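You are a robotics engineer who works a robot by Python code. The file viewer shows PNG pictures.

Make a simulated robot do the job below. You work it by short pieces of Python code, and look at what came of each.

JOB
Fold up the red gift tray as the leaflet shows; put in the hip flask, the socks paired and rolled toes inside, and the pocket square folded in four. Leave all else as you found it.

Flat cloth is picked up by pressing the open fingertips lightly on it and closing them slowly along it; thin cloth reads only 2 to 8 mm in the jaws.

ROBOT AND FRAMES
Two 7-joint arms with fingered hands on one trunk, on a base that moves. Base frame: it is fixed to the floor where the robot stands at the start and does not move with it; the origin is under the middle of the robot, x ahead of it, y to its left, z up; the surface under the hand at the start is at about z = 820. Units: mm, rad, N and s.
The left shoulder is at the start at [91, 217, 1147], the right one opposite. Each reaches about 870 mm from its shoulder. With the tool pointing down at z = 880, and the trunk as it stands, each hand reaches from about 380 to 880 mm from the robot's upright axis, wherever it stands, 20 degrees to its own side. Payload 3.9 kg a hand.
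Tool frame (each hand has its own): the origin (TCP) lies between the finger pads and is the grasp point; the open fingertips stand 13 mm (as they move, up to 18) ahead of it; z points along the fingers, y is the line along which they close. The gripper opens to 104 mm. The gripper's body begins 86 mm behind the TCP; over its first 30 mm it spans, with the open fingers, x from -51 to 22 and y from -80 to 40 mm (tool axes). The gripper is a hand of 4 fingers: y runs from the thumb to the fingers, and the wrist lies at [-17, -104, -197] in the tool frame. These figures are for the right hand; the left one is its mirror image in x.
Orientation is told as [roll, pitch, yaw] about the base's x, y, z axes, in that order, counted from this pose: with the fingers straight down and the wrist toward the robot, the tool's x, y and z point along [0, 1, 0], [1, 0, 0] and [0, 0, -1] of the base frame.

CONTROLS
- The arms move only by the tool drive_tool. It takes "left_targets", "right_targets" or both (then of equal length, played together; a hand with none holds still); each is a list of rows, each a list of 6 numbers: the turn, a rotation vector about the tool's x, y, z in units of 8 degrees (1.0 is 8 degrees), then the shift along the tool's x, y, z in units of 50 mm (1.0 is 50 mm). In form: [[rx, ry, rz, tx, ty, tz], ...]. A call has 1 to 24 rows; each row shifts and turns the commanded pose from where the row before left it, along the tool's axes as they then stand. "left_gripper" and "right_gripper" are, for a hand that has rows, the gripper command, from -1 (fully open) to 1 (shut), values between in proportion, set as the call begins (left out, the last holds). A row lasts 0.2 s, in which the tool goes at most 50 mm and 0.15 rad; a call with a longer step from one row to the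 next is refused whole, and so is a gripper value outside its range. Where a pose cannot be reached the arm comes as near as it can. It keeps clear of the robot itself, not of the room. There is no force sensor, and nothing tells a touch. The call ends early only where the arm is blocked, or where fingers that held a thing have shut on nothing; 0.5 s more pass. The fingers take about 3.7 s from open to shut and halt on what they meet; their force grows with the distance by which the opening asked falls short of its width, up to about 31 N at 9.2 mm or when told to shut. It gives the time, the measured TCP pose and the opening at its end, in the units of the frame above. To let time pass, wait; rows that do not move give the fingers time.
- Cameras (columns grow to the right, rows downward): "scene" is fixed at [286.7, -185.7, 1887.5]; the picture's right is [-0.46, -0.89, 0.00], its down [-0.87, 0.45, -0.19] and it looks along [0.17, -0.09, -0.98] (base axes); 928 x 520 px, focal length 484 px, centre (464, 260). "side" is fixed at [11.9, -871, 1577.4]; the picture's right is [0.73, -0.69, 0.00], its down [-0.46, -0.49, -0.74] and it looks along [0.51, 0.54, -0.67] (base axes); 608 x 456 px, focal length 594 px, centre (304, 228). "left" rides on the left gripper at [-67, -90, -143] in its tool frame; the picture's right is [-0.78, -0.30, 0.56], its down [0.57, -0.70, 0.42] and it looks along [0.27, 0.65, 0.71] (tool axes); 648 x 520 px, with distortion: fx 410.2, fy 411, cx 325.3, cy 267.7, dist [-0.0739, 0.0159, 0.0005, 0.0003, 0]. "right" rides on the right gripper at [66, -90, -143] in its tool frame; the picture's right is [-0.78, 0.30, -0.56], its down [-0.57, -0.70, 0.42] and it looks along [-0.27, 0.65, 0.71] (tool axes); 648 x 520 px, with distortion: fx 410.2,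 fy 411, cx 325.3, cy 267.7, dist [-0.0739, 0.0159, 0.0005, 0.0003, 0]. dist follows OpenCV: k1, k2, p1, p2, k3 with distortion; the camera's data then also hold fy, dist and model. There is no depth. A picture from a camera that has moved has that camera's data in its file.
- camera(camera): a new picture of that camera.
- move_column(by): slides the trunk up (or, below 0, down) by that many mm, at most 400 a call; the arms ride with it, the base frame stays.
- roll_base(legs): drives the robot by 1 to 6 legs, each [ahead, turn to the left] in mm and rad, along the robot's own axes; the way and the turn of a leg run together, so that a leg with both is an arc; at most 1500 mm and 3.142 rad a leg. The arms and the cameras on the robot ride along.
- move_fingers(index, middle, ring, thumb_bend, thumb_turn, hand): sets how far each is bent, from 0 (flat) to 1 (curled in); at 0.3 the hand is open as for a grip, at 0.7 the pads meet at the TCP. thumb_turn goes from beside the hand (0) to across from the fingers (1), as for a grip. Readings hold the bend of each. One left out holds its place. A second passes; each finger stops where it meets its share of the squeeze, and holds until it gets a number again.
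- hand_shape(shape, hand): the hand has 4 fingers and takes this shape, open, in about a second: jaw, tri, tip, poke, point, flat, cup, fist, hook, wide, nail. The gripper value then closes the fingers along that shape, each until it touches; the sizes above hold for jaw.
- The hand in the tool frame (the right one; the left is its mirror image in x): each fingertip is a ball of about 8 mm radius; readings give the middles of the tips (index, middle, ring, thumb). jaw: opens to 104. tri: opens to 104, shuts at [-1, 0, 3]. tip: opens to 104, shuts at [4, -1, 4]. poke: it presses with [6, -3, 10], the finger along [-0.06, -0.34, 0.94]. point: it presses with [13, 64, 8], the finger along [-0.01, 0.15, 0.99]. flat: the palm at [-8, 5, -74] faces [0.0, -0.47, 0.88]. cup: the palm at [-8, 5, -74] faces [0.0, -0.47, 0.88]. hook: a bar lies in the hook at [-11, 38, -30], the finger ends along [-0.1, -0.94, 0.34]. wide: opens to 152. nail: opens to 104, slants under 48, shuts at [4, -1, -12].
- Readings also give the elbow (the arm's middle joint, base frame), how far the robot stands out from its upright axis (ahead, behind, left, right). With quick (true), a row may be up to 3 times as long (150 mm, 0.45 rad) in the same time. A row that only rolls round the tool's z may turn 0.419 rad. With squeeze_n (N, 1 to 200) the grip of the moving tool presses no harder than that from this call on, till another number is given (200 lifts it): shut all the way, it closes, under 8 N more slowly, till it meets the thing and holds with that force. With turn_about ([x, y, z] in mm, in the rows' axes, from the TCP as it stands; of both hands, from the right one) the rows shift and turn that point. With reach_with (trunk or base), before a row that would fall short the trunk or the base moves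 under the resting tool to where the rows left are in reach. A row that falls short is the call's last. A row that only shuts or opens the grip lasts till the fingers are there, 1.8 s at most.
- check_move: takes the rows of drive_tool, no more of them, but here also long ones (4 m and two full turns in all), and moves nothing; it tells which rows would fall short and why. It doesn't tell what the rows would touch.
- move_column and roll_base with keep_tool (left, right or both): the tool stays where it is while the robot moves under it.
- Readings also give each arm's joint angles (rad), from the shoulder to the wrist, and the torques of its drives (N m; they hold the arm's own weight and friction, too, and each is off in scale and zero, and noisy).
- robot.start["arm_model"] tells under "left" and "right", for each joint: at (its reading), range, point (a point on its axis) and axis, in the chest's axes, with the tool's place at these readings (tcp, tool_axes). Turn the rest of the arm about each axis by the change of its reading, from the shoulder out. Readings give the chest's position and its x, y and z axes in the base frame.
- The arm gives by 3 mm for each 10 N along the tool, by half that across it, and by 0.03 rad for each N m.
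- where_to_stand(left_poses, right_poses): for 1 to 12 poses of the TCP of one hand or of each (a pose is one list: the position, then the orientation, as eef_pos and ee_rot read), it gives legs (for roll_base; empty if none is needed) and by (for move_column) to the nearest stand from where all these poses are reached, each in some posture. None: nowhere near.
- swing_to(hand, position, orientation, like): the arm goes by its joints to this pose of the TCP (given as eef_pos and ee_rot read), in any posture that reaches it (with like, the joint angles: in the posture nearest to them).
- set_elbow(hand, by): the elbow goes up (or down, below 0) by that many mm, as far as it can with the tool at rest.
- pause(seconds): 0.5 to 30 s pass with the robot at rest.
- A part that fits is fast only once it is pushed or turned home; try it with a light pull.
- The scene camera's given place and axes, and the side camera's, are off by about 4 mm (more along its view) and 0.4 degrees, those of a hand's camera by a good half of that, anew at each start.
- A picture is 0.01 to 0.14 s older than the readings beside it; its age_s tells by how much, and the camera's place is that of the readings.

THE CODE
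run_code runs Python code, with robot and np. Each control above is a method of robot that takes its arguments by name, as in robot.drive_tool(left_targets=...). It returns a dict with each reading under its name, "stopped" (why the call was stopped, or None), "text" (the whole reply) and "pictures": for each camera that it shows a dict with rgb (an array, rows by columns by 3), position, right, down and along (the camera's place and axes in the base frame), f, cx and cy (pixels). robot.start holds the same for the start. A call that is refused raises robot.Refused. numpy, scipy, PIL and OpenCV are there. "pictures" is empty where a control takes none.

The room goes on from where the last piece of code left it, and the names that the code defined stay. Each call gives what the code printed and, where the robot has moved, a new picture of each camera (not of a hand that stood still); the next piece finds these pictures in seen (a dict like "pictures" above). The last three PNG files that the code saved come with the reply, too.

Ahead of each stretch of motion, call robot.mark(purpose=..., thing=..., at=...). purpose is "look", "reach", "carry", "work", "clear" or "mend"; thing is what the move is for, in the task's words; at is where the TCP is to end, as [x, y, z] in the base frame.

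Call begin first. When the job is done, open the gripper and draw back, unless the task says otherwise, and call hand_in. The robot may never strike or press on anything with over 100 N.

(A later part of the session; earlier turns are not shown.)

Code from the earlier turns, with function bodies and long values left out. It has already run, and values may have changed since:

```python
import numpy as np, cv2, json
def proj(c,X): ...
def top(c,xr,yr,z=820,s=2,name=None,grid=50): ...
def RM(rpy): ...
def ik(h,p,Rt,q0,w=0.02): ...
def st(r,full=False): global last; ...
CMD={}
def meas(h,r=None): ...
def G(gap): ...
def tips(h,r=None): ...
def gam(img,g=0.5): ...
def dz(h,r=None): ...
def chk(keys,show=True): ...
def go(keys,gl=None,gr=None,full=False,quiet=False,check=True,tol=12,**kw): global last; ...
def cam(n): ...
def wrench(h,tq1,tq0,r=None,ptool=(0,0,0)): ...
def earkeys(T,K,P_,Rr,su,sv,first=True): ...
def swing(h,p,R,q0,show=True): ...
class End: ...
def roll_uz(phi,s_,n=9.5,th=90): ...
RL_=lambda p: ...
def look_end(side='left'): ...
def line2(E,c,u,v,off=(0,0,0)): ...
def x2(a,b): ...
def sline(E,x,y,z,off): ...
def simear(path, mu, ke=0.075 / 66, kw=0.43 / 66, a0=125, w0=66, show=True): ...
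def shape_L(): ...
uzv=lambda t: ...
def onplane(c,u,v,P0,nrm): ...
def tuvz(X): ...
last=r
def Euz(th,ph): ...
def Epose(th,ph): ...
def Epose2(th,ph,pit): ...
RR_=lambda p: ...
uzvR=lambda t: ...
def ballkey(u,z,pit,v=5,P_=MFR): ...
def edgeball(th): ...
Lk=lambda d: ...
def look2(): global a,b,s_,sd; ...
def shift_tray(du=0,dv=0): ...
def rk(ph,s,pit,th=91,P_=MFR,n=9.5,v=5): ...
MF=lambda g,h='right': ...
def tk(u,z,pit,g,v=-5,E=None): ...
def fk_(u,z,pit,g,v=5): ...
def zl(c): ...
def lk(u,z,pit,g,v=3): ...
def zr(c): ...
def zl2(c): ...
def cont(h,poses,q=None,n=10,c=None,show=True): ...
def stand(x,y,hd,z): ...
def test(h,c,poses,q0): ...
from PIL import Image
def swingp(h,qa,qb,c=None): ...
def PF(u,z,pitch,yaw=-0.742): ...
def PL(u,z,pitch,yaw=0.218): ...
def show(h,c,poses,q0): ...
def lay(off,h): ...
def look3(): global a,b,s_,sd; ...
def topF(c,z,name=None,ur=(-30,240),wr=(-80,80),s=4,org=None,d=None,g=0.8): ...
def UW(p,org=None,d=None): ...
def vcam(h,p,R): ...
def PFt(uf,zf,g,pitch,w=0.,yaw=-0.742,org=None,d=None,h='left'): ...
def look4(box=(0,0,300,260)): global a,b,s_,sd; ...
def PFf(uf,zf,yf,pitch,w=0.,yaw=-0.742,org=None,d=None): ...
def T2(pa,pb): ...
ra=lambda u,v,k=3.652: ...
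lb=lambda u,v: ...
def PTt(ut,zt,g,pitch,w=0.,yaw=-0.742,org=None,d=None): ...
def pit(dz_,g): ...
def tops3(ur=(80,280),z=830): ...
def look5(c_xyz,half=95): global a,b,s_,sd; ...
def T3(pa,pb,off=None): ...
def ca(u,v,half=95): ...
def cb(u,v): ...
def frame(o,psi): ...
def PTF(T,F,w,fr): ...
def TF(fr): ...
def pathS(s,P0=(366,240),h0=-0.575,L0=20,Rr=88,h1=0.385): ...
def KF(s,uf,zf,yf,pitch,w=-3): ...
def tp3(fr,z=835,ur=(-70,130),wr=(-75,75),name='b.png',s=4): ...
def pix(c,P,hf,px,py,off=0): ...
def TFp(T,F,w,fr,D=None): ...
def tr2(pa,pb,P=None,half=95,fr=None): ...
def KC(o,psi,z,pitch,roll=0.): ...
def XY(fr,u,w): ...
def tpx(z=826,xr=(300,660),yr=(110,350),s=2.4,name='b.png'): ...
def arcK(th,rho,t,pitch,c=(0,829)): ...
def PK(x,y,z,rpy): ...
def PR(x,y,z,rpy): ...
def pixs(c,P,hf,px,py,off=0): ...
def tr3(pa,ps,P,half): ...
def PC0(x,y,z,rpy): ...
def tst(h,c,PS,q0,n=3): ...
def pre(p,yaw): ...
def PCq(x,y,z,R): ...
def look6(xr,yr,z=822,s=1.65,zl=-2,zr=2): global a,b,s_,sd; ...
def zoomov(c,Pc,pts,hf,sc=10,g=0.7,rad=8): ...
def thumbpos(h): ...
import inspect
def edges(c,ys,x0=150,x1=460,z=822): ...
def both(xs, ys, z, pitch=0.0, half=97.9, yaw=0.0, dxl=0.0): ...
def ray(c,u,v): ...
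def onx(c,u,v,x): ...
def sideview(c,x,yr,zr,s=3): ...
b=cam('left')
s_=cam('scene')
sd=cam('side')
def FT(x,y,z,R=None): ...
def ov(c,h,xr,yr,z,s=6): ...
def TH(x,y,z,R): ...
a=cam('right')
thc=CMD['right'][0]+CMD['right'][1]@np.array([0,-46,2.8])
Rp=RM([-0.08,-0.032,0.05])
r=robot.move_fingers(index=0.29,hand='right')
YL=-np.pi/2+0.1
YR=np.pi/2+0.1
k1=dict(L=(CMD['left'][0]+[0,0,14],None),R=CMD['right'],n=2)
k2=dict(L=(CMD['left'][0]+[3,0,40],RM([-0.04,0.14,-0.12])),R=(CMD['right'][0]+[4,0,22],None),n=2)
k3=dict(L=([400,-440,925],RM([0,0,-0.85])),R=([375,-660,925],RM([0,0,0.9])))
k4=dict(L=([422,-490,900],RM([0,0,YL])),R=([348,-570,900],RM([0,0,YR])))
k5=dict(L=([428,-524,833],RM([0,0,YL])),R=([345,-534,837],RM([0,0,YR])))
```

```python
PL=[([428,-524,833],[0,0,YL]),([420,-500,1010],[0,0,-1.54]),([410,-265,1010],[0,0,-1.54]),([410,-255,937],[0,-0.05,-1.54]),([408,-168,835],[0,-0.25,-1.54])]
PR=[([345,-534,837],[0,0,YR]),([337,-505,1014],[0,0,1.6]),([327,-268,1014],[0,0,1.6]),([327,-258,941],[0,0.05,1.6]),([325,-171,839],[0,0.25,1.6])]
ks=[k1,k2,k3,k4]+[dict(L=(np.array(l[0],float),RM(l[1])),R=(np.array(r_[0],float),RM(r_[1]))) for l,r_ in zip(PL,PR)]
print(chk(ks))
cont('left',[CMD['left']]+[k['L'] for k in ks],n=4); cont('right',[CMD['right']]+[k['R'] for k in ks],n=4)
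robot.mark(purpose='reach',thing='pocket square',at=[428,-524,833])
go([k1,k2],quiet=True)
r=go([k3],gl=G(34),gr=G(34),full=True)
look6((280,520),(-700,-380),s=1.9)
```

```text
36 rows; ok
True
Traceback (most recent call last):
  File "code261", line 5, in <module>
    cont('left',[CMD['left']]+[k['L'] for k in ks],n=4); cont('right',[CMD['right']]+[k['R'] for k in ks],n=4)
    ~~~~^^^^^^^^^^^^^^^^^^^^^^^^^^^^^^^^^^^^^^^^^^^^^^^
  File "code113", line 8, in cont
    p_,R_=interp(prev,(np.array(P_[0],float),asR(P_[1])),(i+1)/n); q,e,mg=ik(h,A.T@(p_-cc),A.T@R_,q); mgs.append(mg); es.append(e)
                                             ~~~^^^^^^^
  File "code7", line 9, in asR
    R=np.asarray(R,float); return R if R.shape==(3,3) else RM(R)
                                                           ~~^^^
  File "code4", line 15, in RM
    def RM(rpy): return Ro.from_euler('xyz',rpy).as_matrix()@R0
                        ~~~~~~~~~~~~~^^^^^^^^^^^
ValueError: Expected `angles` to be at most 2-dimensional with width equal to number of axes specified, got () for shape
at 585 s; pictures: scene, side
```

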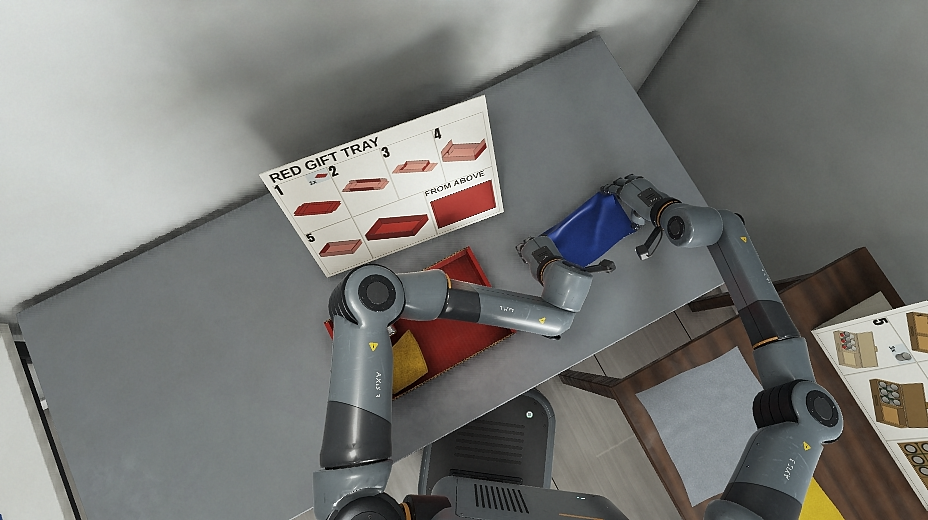

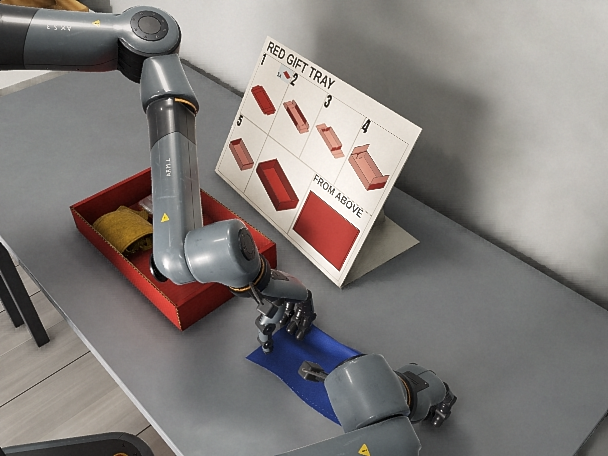

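```python
robot.mark(purpose='reach',thing='pocket square',at=[428,-524,833])
go([k1,k2],quiet=True)
r=go([k3],gl=G(34),gr=G(34),full=True)
print(last['right_shape'])
look6((280,520),(-700,-380),s=1.9)
```

```text
left [ 400.3 -440.5  927.2] [ 0.     0.    -0.853] err [ 0.3 -0.5  2.2] [-0.     0.    -0.003] gap 35.7 q [ 1.56  0.78 -1.83  1.96  0.7  -0.95  1.67]
    bend [0.58, 0.57, 0.57, 0.56, 1.0] tips [[-9.6, 23.5, 2.9], [11.0, 25.3, 4.1], [31.5, 25.0, 0.0], [0.1, -26.2, 2.7]] tq [17.35, 3.22, 8.58, -0.62, -1.12, -0.22, 0.33]
right [ 375.  -659.9  924. ] [0.001 0.002 0.899] err [ 0.   0.1 -1. ] [-0.001  0.002 -0.001] gap 31.9 q [ 1.03  0.75 -0.87  0.66 -1.24  1.38  1.56]
    bend [0.57, 0.57, 0.57, 0.58, 1.0] tips [[8.1, 23.9, 3.8], [-11.5, 25.6, 3.8], [-31.9, 24.8, 0.8], [-0.1, -25.8, 3.3]] tq [14.56, 7.55, 4.67, 1.99, 1.37, 0.1, 0.1]
jaw
at 589 s; pictures: scene, right, left, side, b.png, a.png
```

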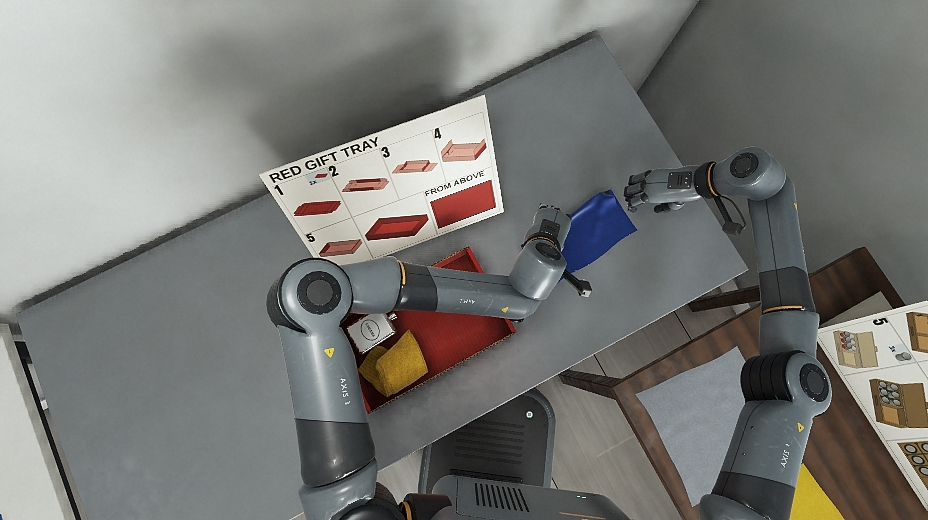

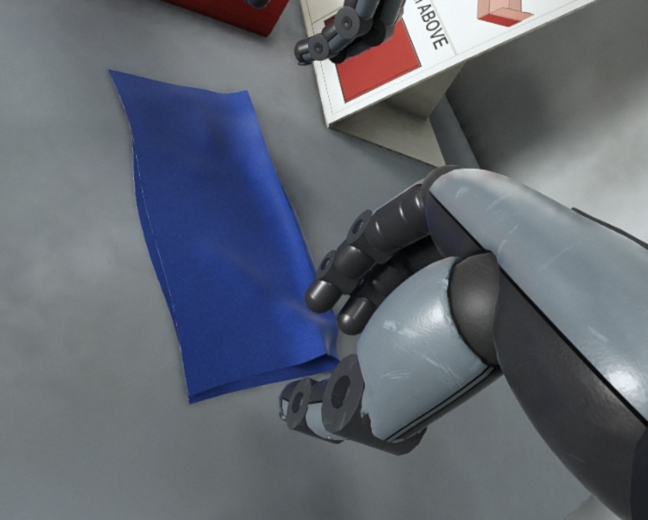

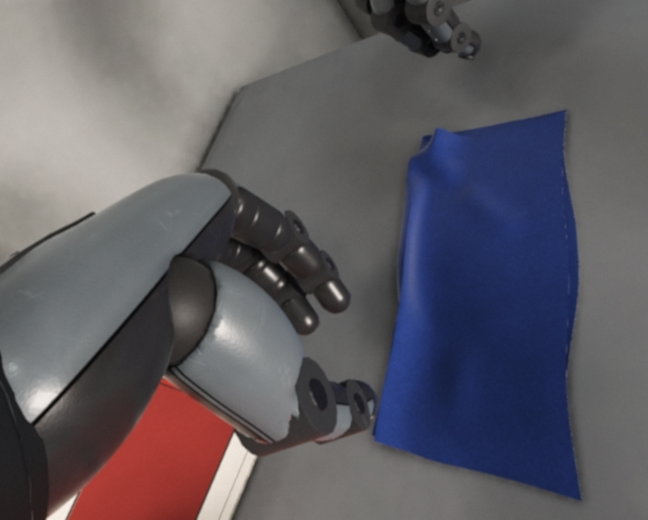

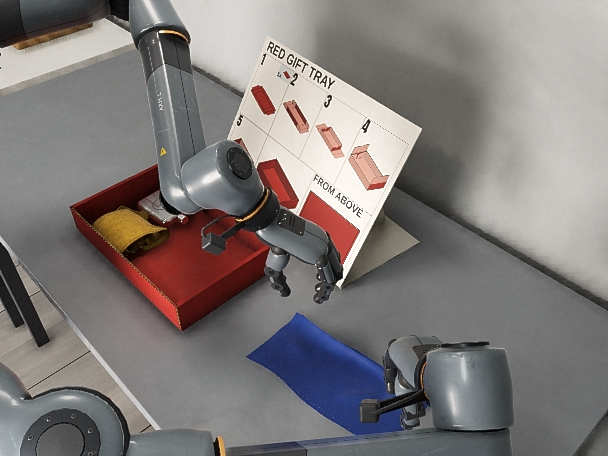

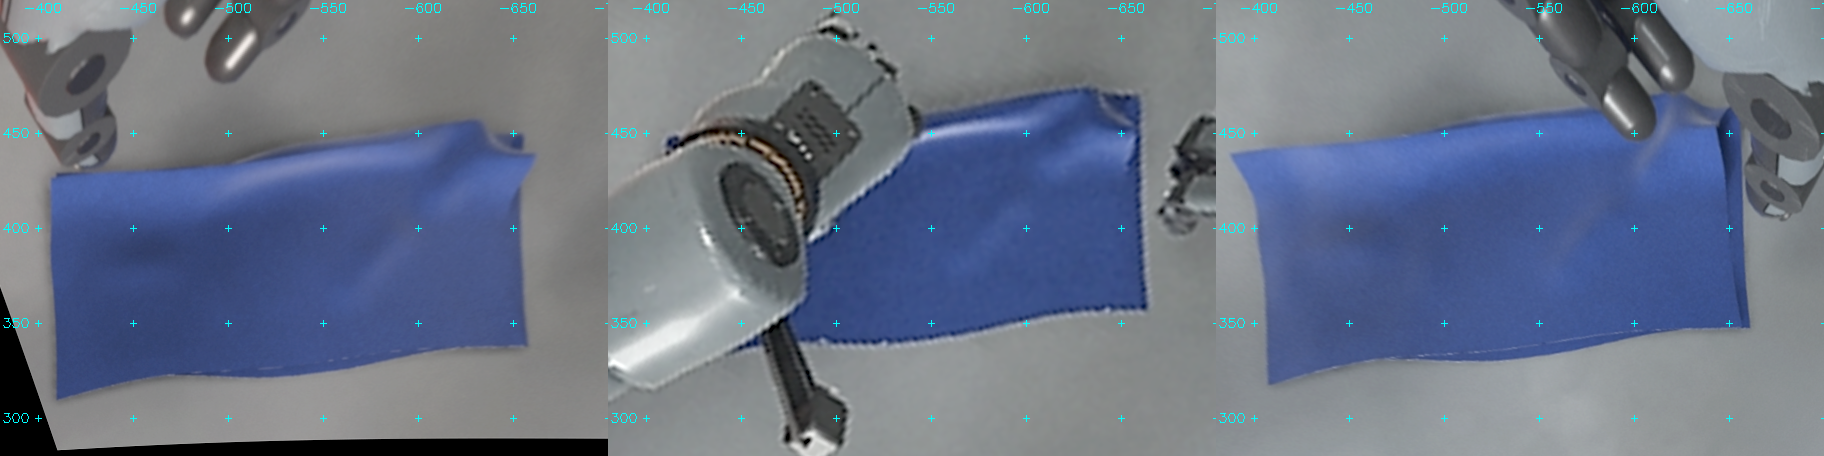

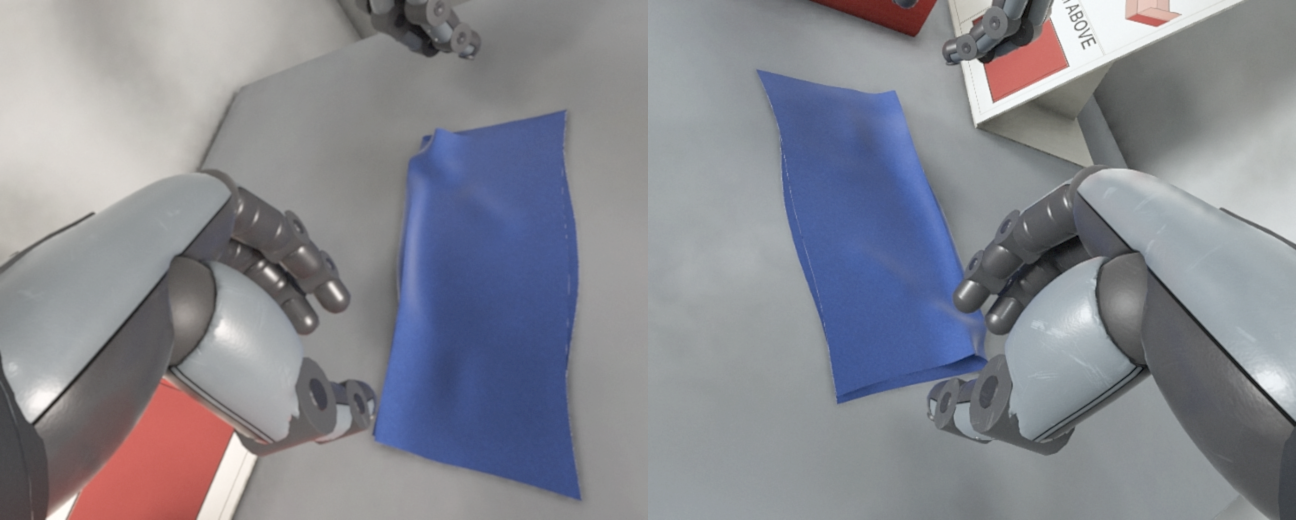

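```python
YL=-np.pi/2+0.07; YR=np.pi/2+0.07
for dx in (76,79,82):
    k4=dict(L=([420,-490,895],RM([0,0,YL])),R=([350,-575,895],RM([0,0,YR])))
    k5=dict(L=([349+dx,-528,850],RM([0,0,YL])),R=([349,-533,854],RM([0,0,YR])))
    k6=dict(L=([349+dx,-528,833],RM([0,0,YL])),R=([349,-533,837],RM([0,0,YR])))
    print(dx,chk([k4,k5,k6]))
k4=dict(L=([426,-495,890],RM([0,0,YL+0.1])),R=([348,-570,892],RM([0,0,YR-0.1])))
k5=dict(L=([429,-528,852],RM([0,0,YL])),R=([347,-533,856],RM([0,0,YR])),v=25)
r=go([k4,k5],full=True)
look6((280,520),(-700,-380),s=1.9)
Image.fromarray(np.hstack([ov(b,'left',(300,470),(-680,-480),820.5,s=4),ov(a,'right',(300,470),(-580,-380),825,s=4)])).save('c.png')
```

```text
9 rows; ok
76 True
9 rows; ok
79 True
9 rows; ok
82 True
left [ 429.5 -529.2  854.2] [ 0.003  0.    -1.503] err [ 0.5 -1.2  2.2] [ 0.    -0.003 -0.002] gap 35.7 q [ 1.63  0.42 -2.08  1.36  1.32 -0.22  0.72]
    bend [0.58, 0.57, 0.57, 0.56, 1.0] tips [[-9.6, 23.5, 2.9], [11.0, 25.3, 4.1], [31.5, 25.0, 0.0], [0.1, -26.2, 2.7]] tq [20.4, 5.44, 6.67, -3.47, -0.68, 0.46, 0.34]
right [ 347.1 -533.2  854. ] [0.003 0.002 1.637] err [ 0.1 -0.2 -2. ] [-0.002  0.003 -0.004] gap 31.9 q [ 0.98  0.62 -1.01  0.8  -1.32  1.57  1.13]
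    bend [0.57, 0.57, 0.57, 0.58, 1.0] tips [[8.1, 23.9, 3.8], [-11.5, 25.6, 3.8], [-31.9, 24.8, 0.8], [-0.1, -25.8, 3.3]] tq [13.31, 5.36, 5.73, 2.19, 1.4, 0.71, 0.07]
at 591 s; pictures: scene, right, left, side, b.png, a.png, c.png
```

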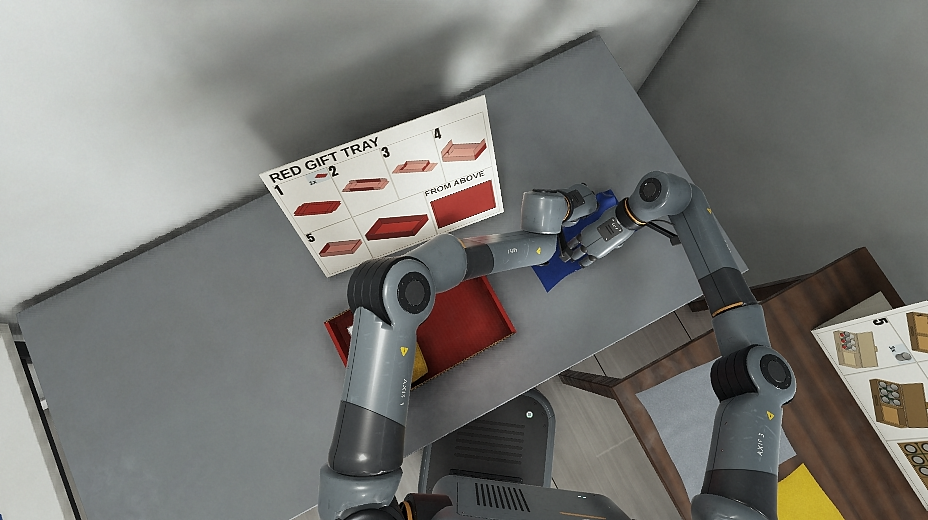

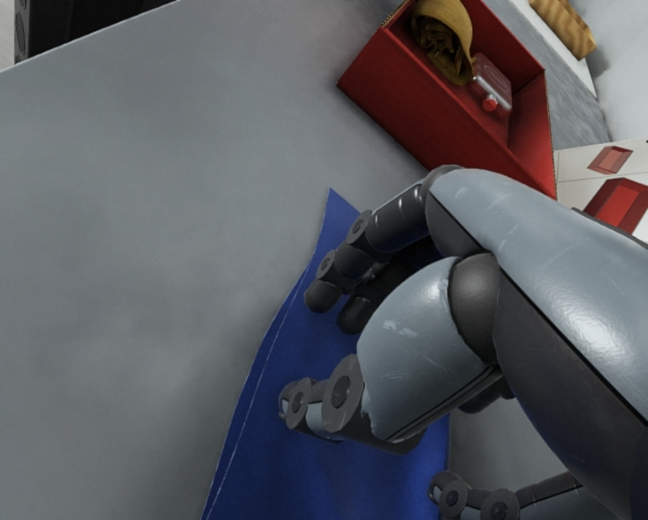

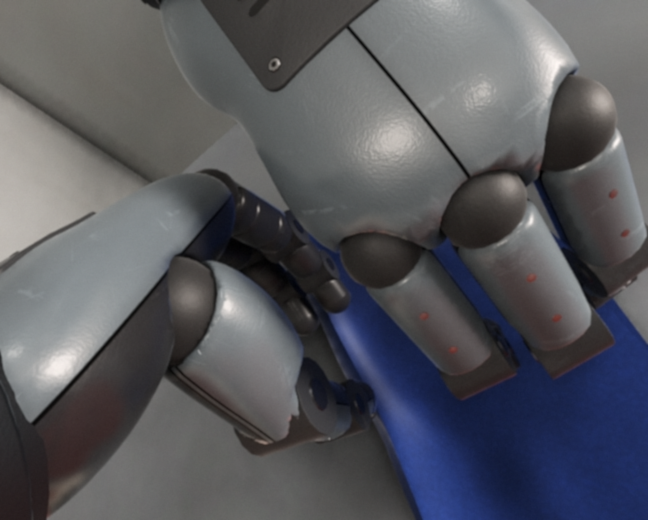

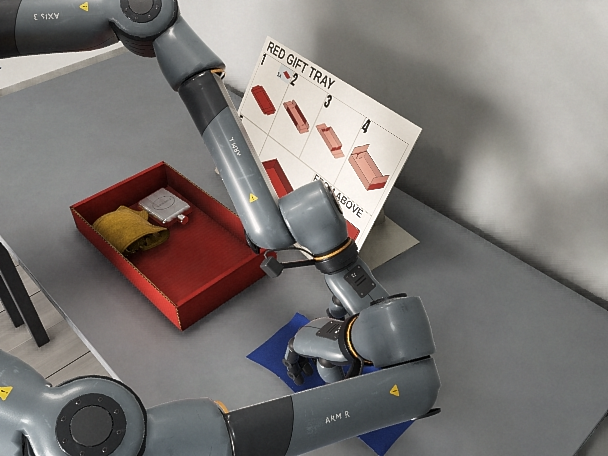

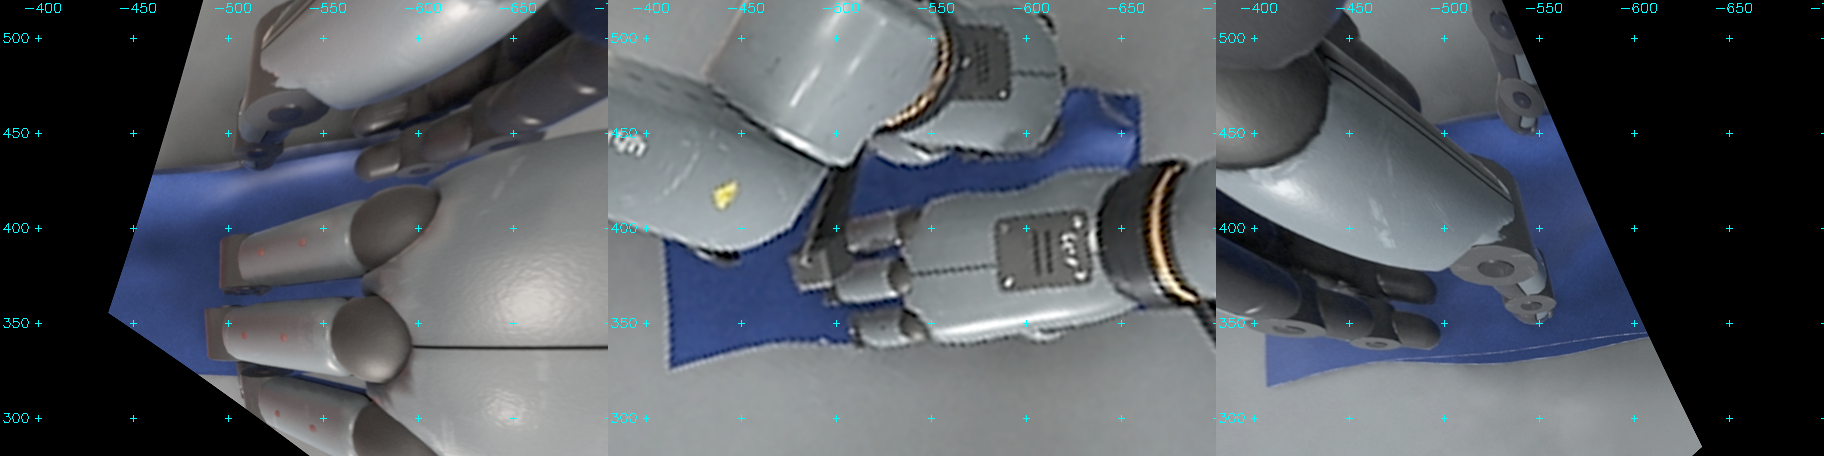

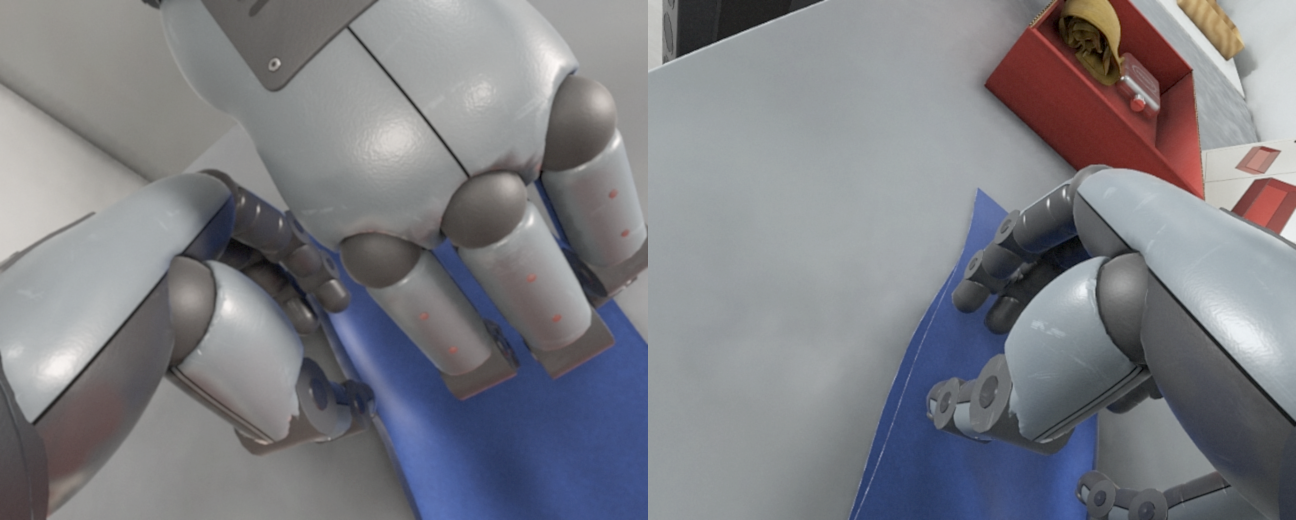

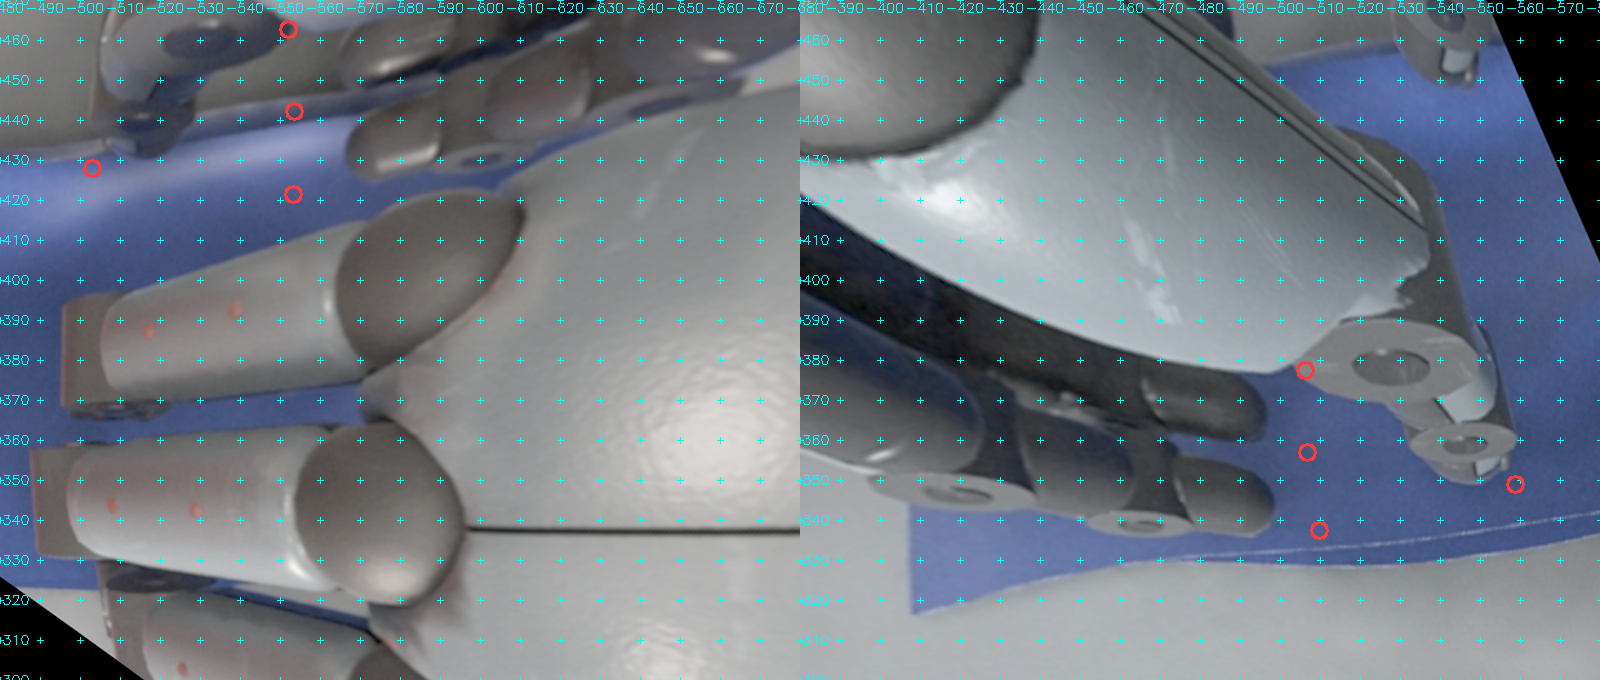

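```python
tl=tips('left'); print(tl)
Image.fromarray(np.hstack([zoomov(a,tl[3]+[6,0,4.5],[tl[3]+[0,0,4.5],tl[3]+[8,0,4.5]],45,sc=9,g=0.5,rad=9),zoomov(a,tips('right')[3],[tips('right')[3]],45,sc=9,g=0.5,rad=9)])).save('a.png')
print(proj(a,tl[3]+[6,0,4.5]),proj(a,tips('right')[3]))
Image.fromarray(cv2.resize(gam(a['rgb'],0.55)[0:130,370:560],None,fx=7,fy=7,interpolation=cv2.INTER_CUBIC)).save('c.png')
```

```text
[[ 421.5 -553.3  851.3]
 [ 442.2 -553.7  850.1]
 [ 462.6 -552.   854.3]
 [ 427.8 -503.1  851.5]]
[466.54230269 395.26715767] [298.10225335 403.79531584]
at 591 s; pictures: a.png, c.png
```

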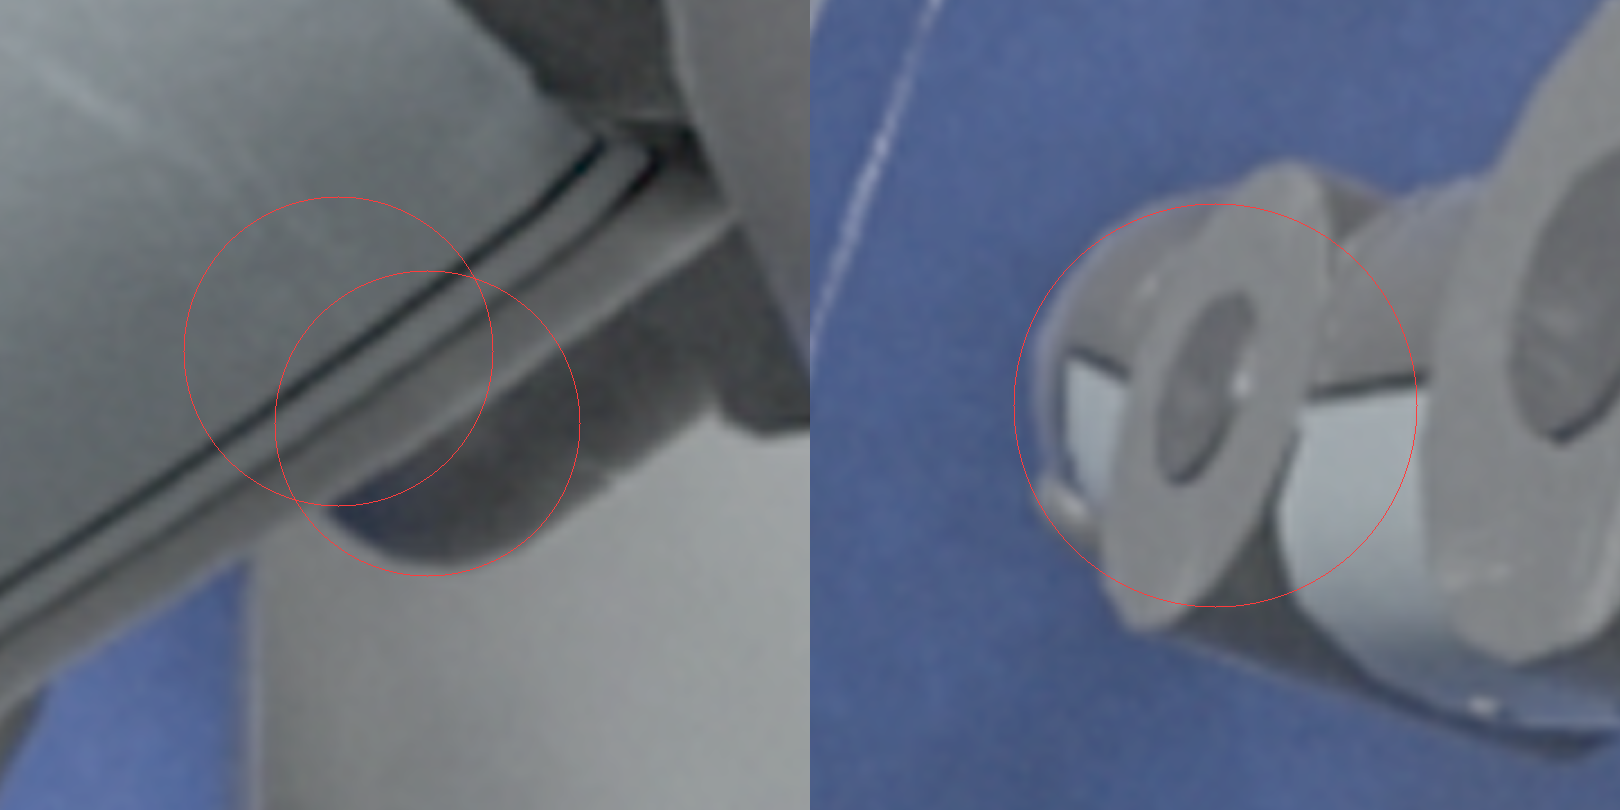

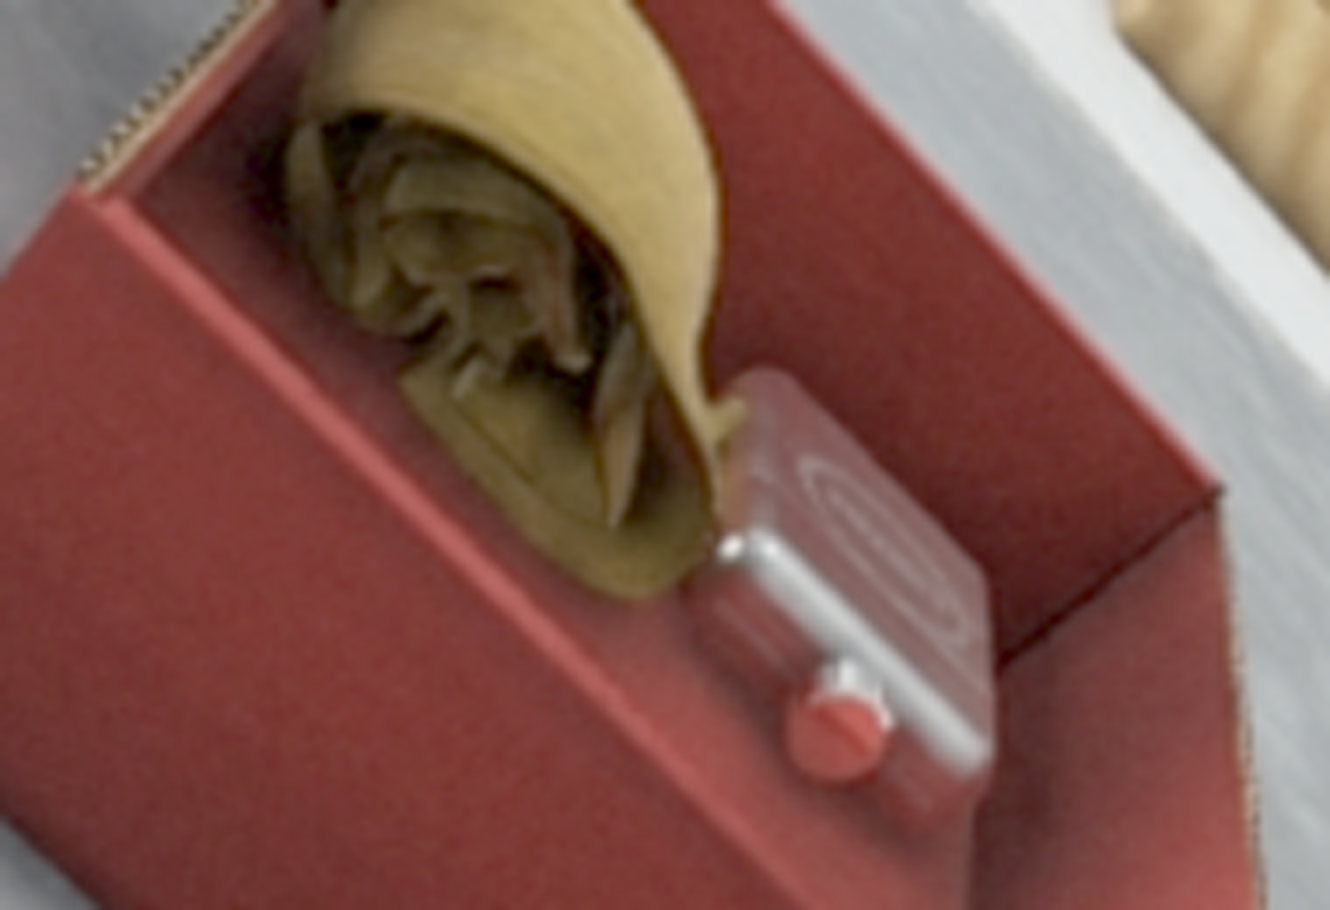

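```python
YL=-np.pi/2+0.10; YR=np.pi/2+0.07
def PL_(z,p,y=-528.3): return PCq(424.5,y,z,RM([0.04,p,YL]))
def PR_(z,p,y=-533.0): return PCq(347.5,y,z,RM([0.0,p,YR]))
r=go([dict(L=PL_(833,-0.035),R=PR_(839,-0.035),n=3)],full=True,squeeze_n=12)
e0={h:dz(h) for h in ('left','right')}; tq0={h:last[h+'_joint torques'] for h in e0}; print(e0,tips('left'),tips('right'))
zz={'left':833,'right':839}; todo=['left','right']
for k in range(10):
    for h in todo: zz[h]-=1.6
    r=go([dict(L=PL_(zz['left'],-0.035),R=PR_(zz['right'],-0.035))],quiet=True)
    for h in list(todo):
        print(k,h,'cmd %.1f meas %.1f err %.1f'%(CMD[h][0][2],meas(h)[0][2],dz(h)-e0[h]),r[h+'_ee_rot'],tips(h)[:,2],wrench(h,r[h+'_joint torques'],tq0[h]))
        if dz(h)-e0[h]>3.0: todo.remove(h)
    if not todo: break
```

```text
left [ 425.2 -529.8  839.5] [ 0.04  -0.039 -1.473] err [ 0.8 -0.6  2.7] [-0.004 -0.    -0.002] gap 35.7 q [ 1.49  0.46 -1.96  1.37  0.92 -0.3   0.95]
    bend [0.58, 0.57, 0.57, 0.56, 1.0] tips [[-9.6, 23.5, 2.9], [11.0, 25.3, 4.1], [31.5, 25.0, 0.0], [0.1, -26.2, 2.7]] tq [20.21, 4.32, 7.24, -2.42, -0.59, 0.44, 0.27]
right [ 347.7 -531.9  841.7] [ 0.005 -0.037  1.637] err [ 0.3  0.2 -1.1] [ 0.002  0.005 -0.004] gap 31.9 q [ 0.98  0.58 -1.01  0.71 -1.3   1.58  1.08]
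    bend [0.57, 0.57, 0.57, 0.58, 1.0] tips [[8.1, 23.9, 3.8], [-11.5, 25.6, 3.8], [-31.9, 24.8, 0.8], [-0.1, -25.8, 3.3]] tq [13.58, 4.94, 4.64, 1.64, 1.22, 0.65, 0.07]
{'left': np.float64(2.6703721409329546), 'right': np.float64(-1.1326655921935753)} [[ 418.1 -554.2  837.1]
 [ 438.8 -554.   836.8]
 [ 459.  -551.5  841.7]
 [ 422.9 -503.8  835.8]] [[ 338.  -508.5  838.8]
 [ 357.5 -505.5  838.8]
 [ 377.9 -505.   841.7]
 [ 349.5 -557.5  837.4]]
0 left cmd 835.2 meas 838.2 err 0.3 [0.038, -0.039, -1.473] [835.9 835.5 840.4 834.5] (array([ 0.6, -1.2, -0.6]), 0.73)
0 right cmd 841.2 meas 839.4 err -0.7 [0.005, -0.035, 1.637] [836.5 836.4 839.3 835.2] (array([ 0.6, -0.2, -1. ]), 0.39)
1 left cmd 833.6 meas 836.0 err -0.3 [0.038, -0.037, -1.473] [833.6 833.3 838.1 832.3] (array([-0.6,  2.4,  2.1]), 0.68)
1 right cmd 839.6 meas 838.5 err 0.0 [0.005, -0.035, 1.637] [835.6 835.5 838.4 834.3] (array([ 0.5,  0.5, -0.3]), 0.62)
2 left cmd 832.0 meas 834.6 err -0.1 [0.039, -0.039, -1.473] [832.2 831.9 836.8 830.9] (array([0.3, 0.9, 1.1]), 0.53)
2 right cmd 838.0 meas 837.8 err 0.9 [0.005, -0.033, 1.637] [834.8 834.8 837.7 833.7] (array([-0.7,  0.5,  2. ]), 0.62)
3 left cmd 830.4 meas 833.7 err 0.6 [0.04, -0.039, -1.473] [831.3 831.  835.9 830. ] (array([ 0.9, -1.9, -1.1]), 0.64)
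3 right cmd 836.4 meas 837.1 err 1.8 [0.005, -0.03, 1.637] [834.1 834.  836.9 835. ] (array([-0.7, -0.2,  3.6]), 0.34)
4 left cmd 828.8 meas 834.0 err 2.5 [0.04, -0.039, -1.473] [831.1 831.3 836.2 830.1] (array([ 0.6, -1.6,  2. ]), 0.78)
4 right cmd 834.8 meas 837.3 err 3.6 [0.003, -0.028, 1.635] [834.2 834.2 837.1 834.4] (array([-1.7,  0.2,  6.4]), 0.28)
5 left cmd 827.2 meas 833.7 err 3.8 [0.04, -0.039, -1.473] [830.1 831.  835.9 830. ] (array([-0.7,  2.3,  7.7]), 0.24)
at 596 s; pictures: scene, right, left, side
```

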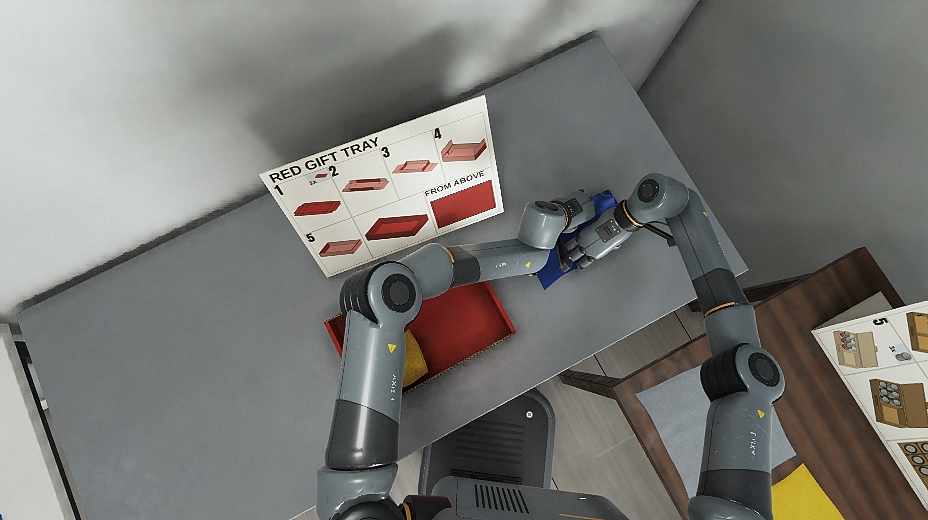

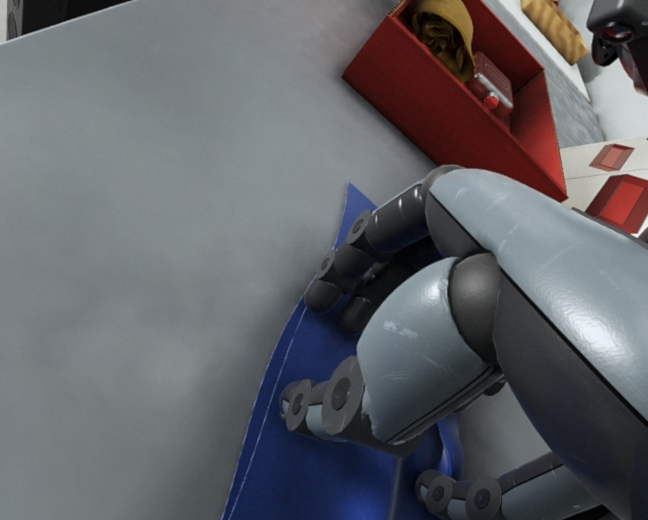

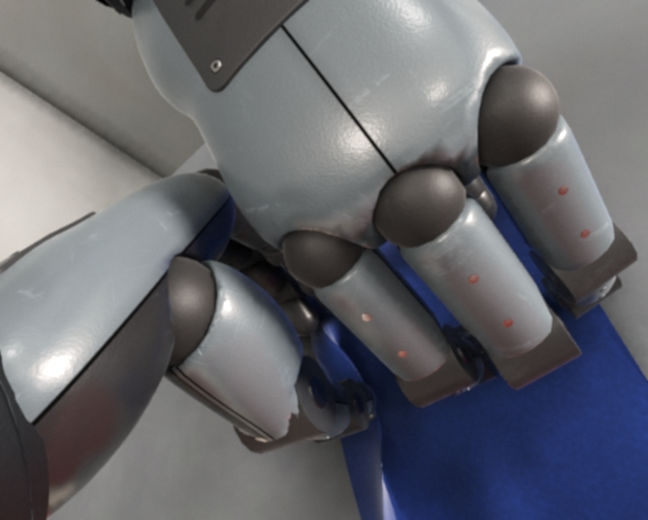

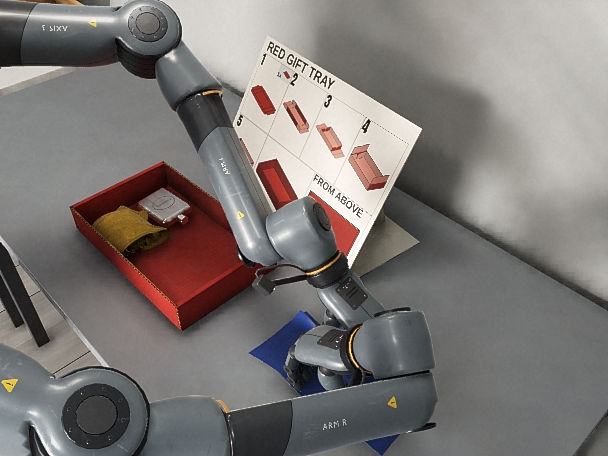

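```python
print(zz)
for p_ in (-0.015,0.005,0.025):
    r=go([dict(L=PL_(zz['left'],p_),R=PR_(zz['right'],p_))],quiet=True)
    for h in ('left','right'): print(p_,h,meas(h)[0],r[h+'_ee_rot'],tips(h)[:,2],wrench(h,r[h+'_joint torques'],tq0[h]))
def two(xr=(290,500),yr=(-690,-380),s=2.8,z=822):
    global a,b,s_,sd
    a=cam('right'); b=cam('left'); s_=cam('scene'); sd=cam('side')
    Image.fromarray(gam(np.hstack([top(s_,xr,yr,z=z,s=s),top(sd,xr,yr,z=z,s=s)]),0.7)).save('b.png')
    Image.fromarray(np.hstack([gam(b['rgb'],0.55),gam(a['rgb'],0.55)])).save('a.png')
sd_prev,s_prev=sd,s_
Image.fromarray(gam(np.hstack([top(s_,(290,500),(-690,-380),z=822,s=2.8),top(sd,(290,500),(-690,-380),z=822,s=2.8)]),0.7)).save('c.png')
two()
```

```text
{'left': 823.3999999999999, 'right': 830.9999999999999}
-0.015 left [ 424.1 -529.6  833. ] [0.043, -0.017, -1.473] [828.8 829.8 834.8 830.6] (array([-0.2, -1. ,  3.7]), 0.56)
-0.015 right [ 347.6 -531.6  837.1] [0.004, -0.009, 1.641] [833.5 833.5 836.4 834.7] (array([-1.1,  0.2,  5.8]), 0.44)
0.005 left [ 425.  -530.   832.6] [0.047, 0.0, -1.473] [828.  829.  834.1 829.2] (array([-1.2, -0.6,  4.1]), 0.5)
0.005 right [ 347.4 -531.5  836.8] [-0.002, 0.002, 1.641] [832.9 833.  836.  834.7] (array([-1.4,  0.2,  6.6]), 0.46)
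0.025 left [ 425.  -529.6  832.2] [0.042, 0.019, -1.473] [828.4 828.6 833.  829.3] (array([-1.6,  0.7,  3.4]), 1.15)
0.025 right [ 347.6 -530.8  837.2] [-0.002, 0.019, 1.643] [832.9 832.8 836.  833.2] (array([-1.3,  1.7,  6.6]), 0.69)
at 598 s; pictures: scene, left, side, c.png, b.png, a.png
```

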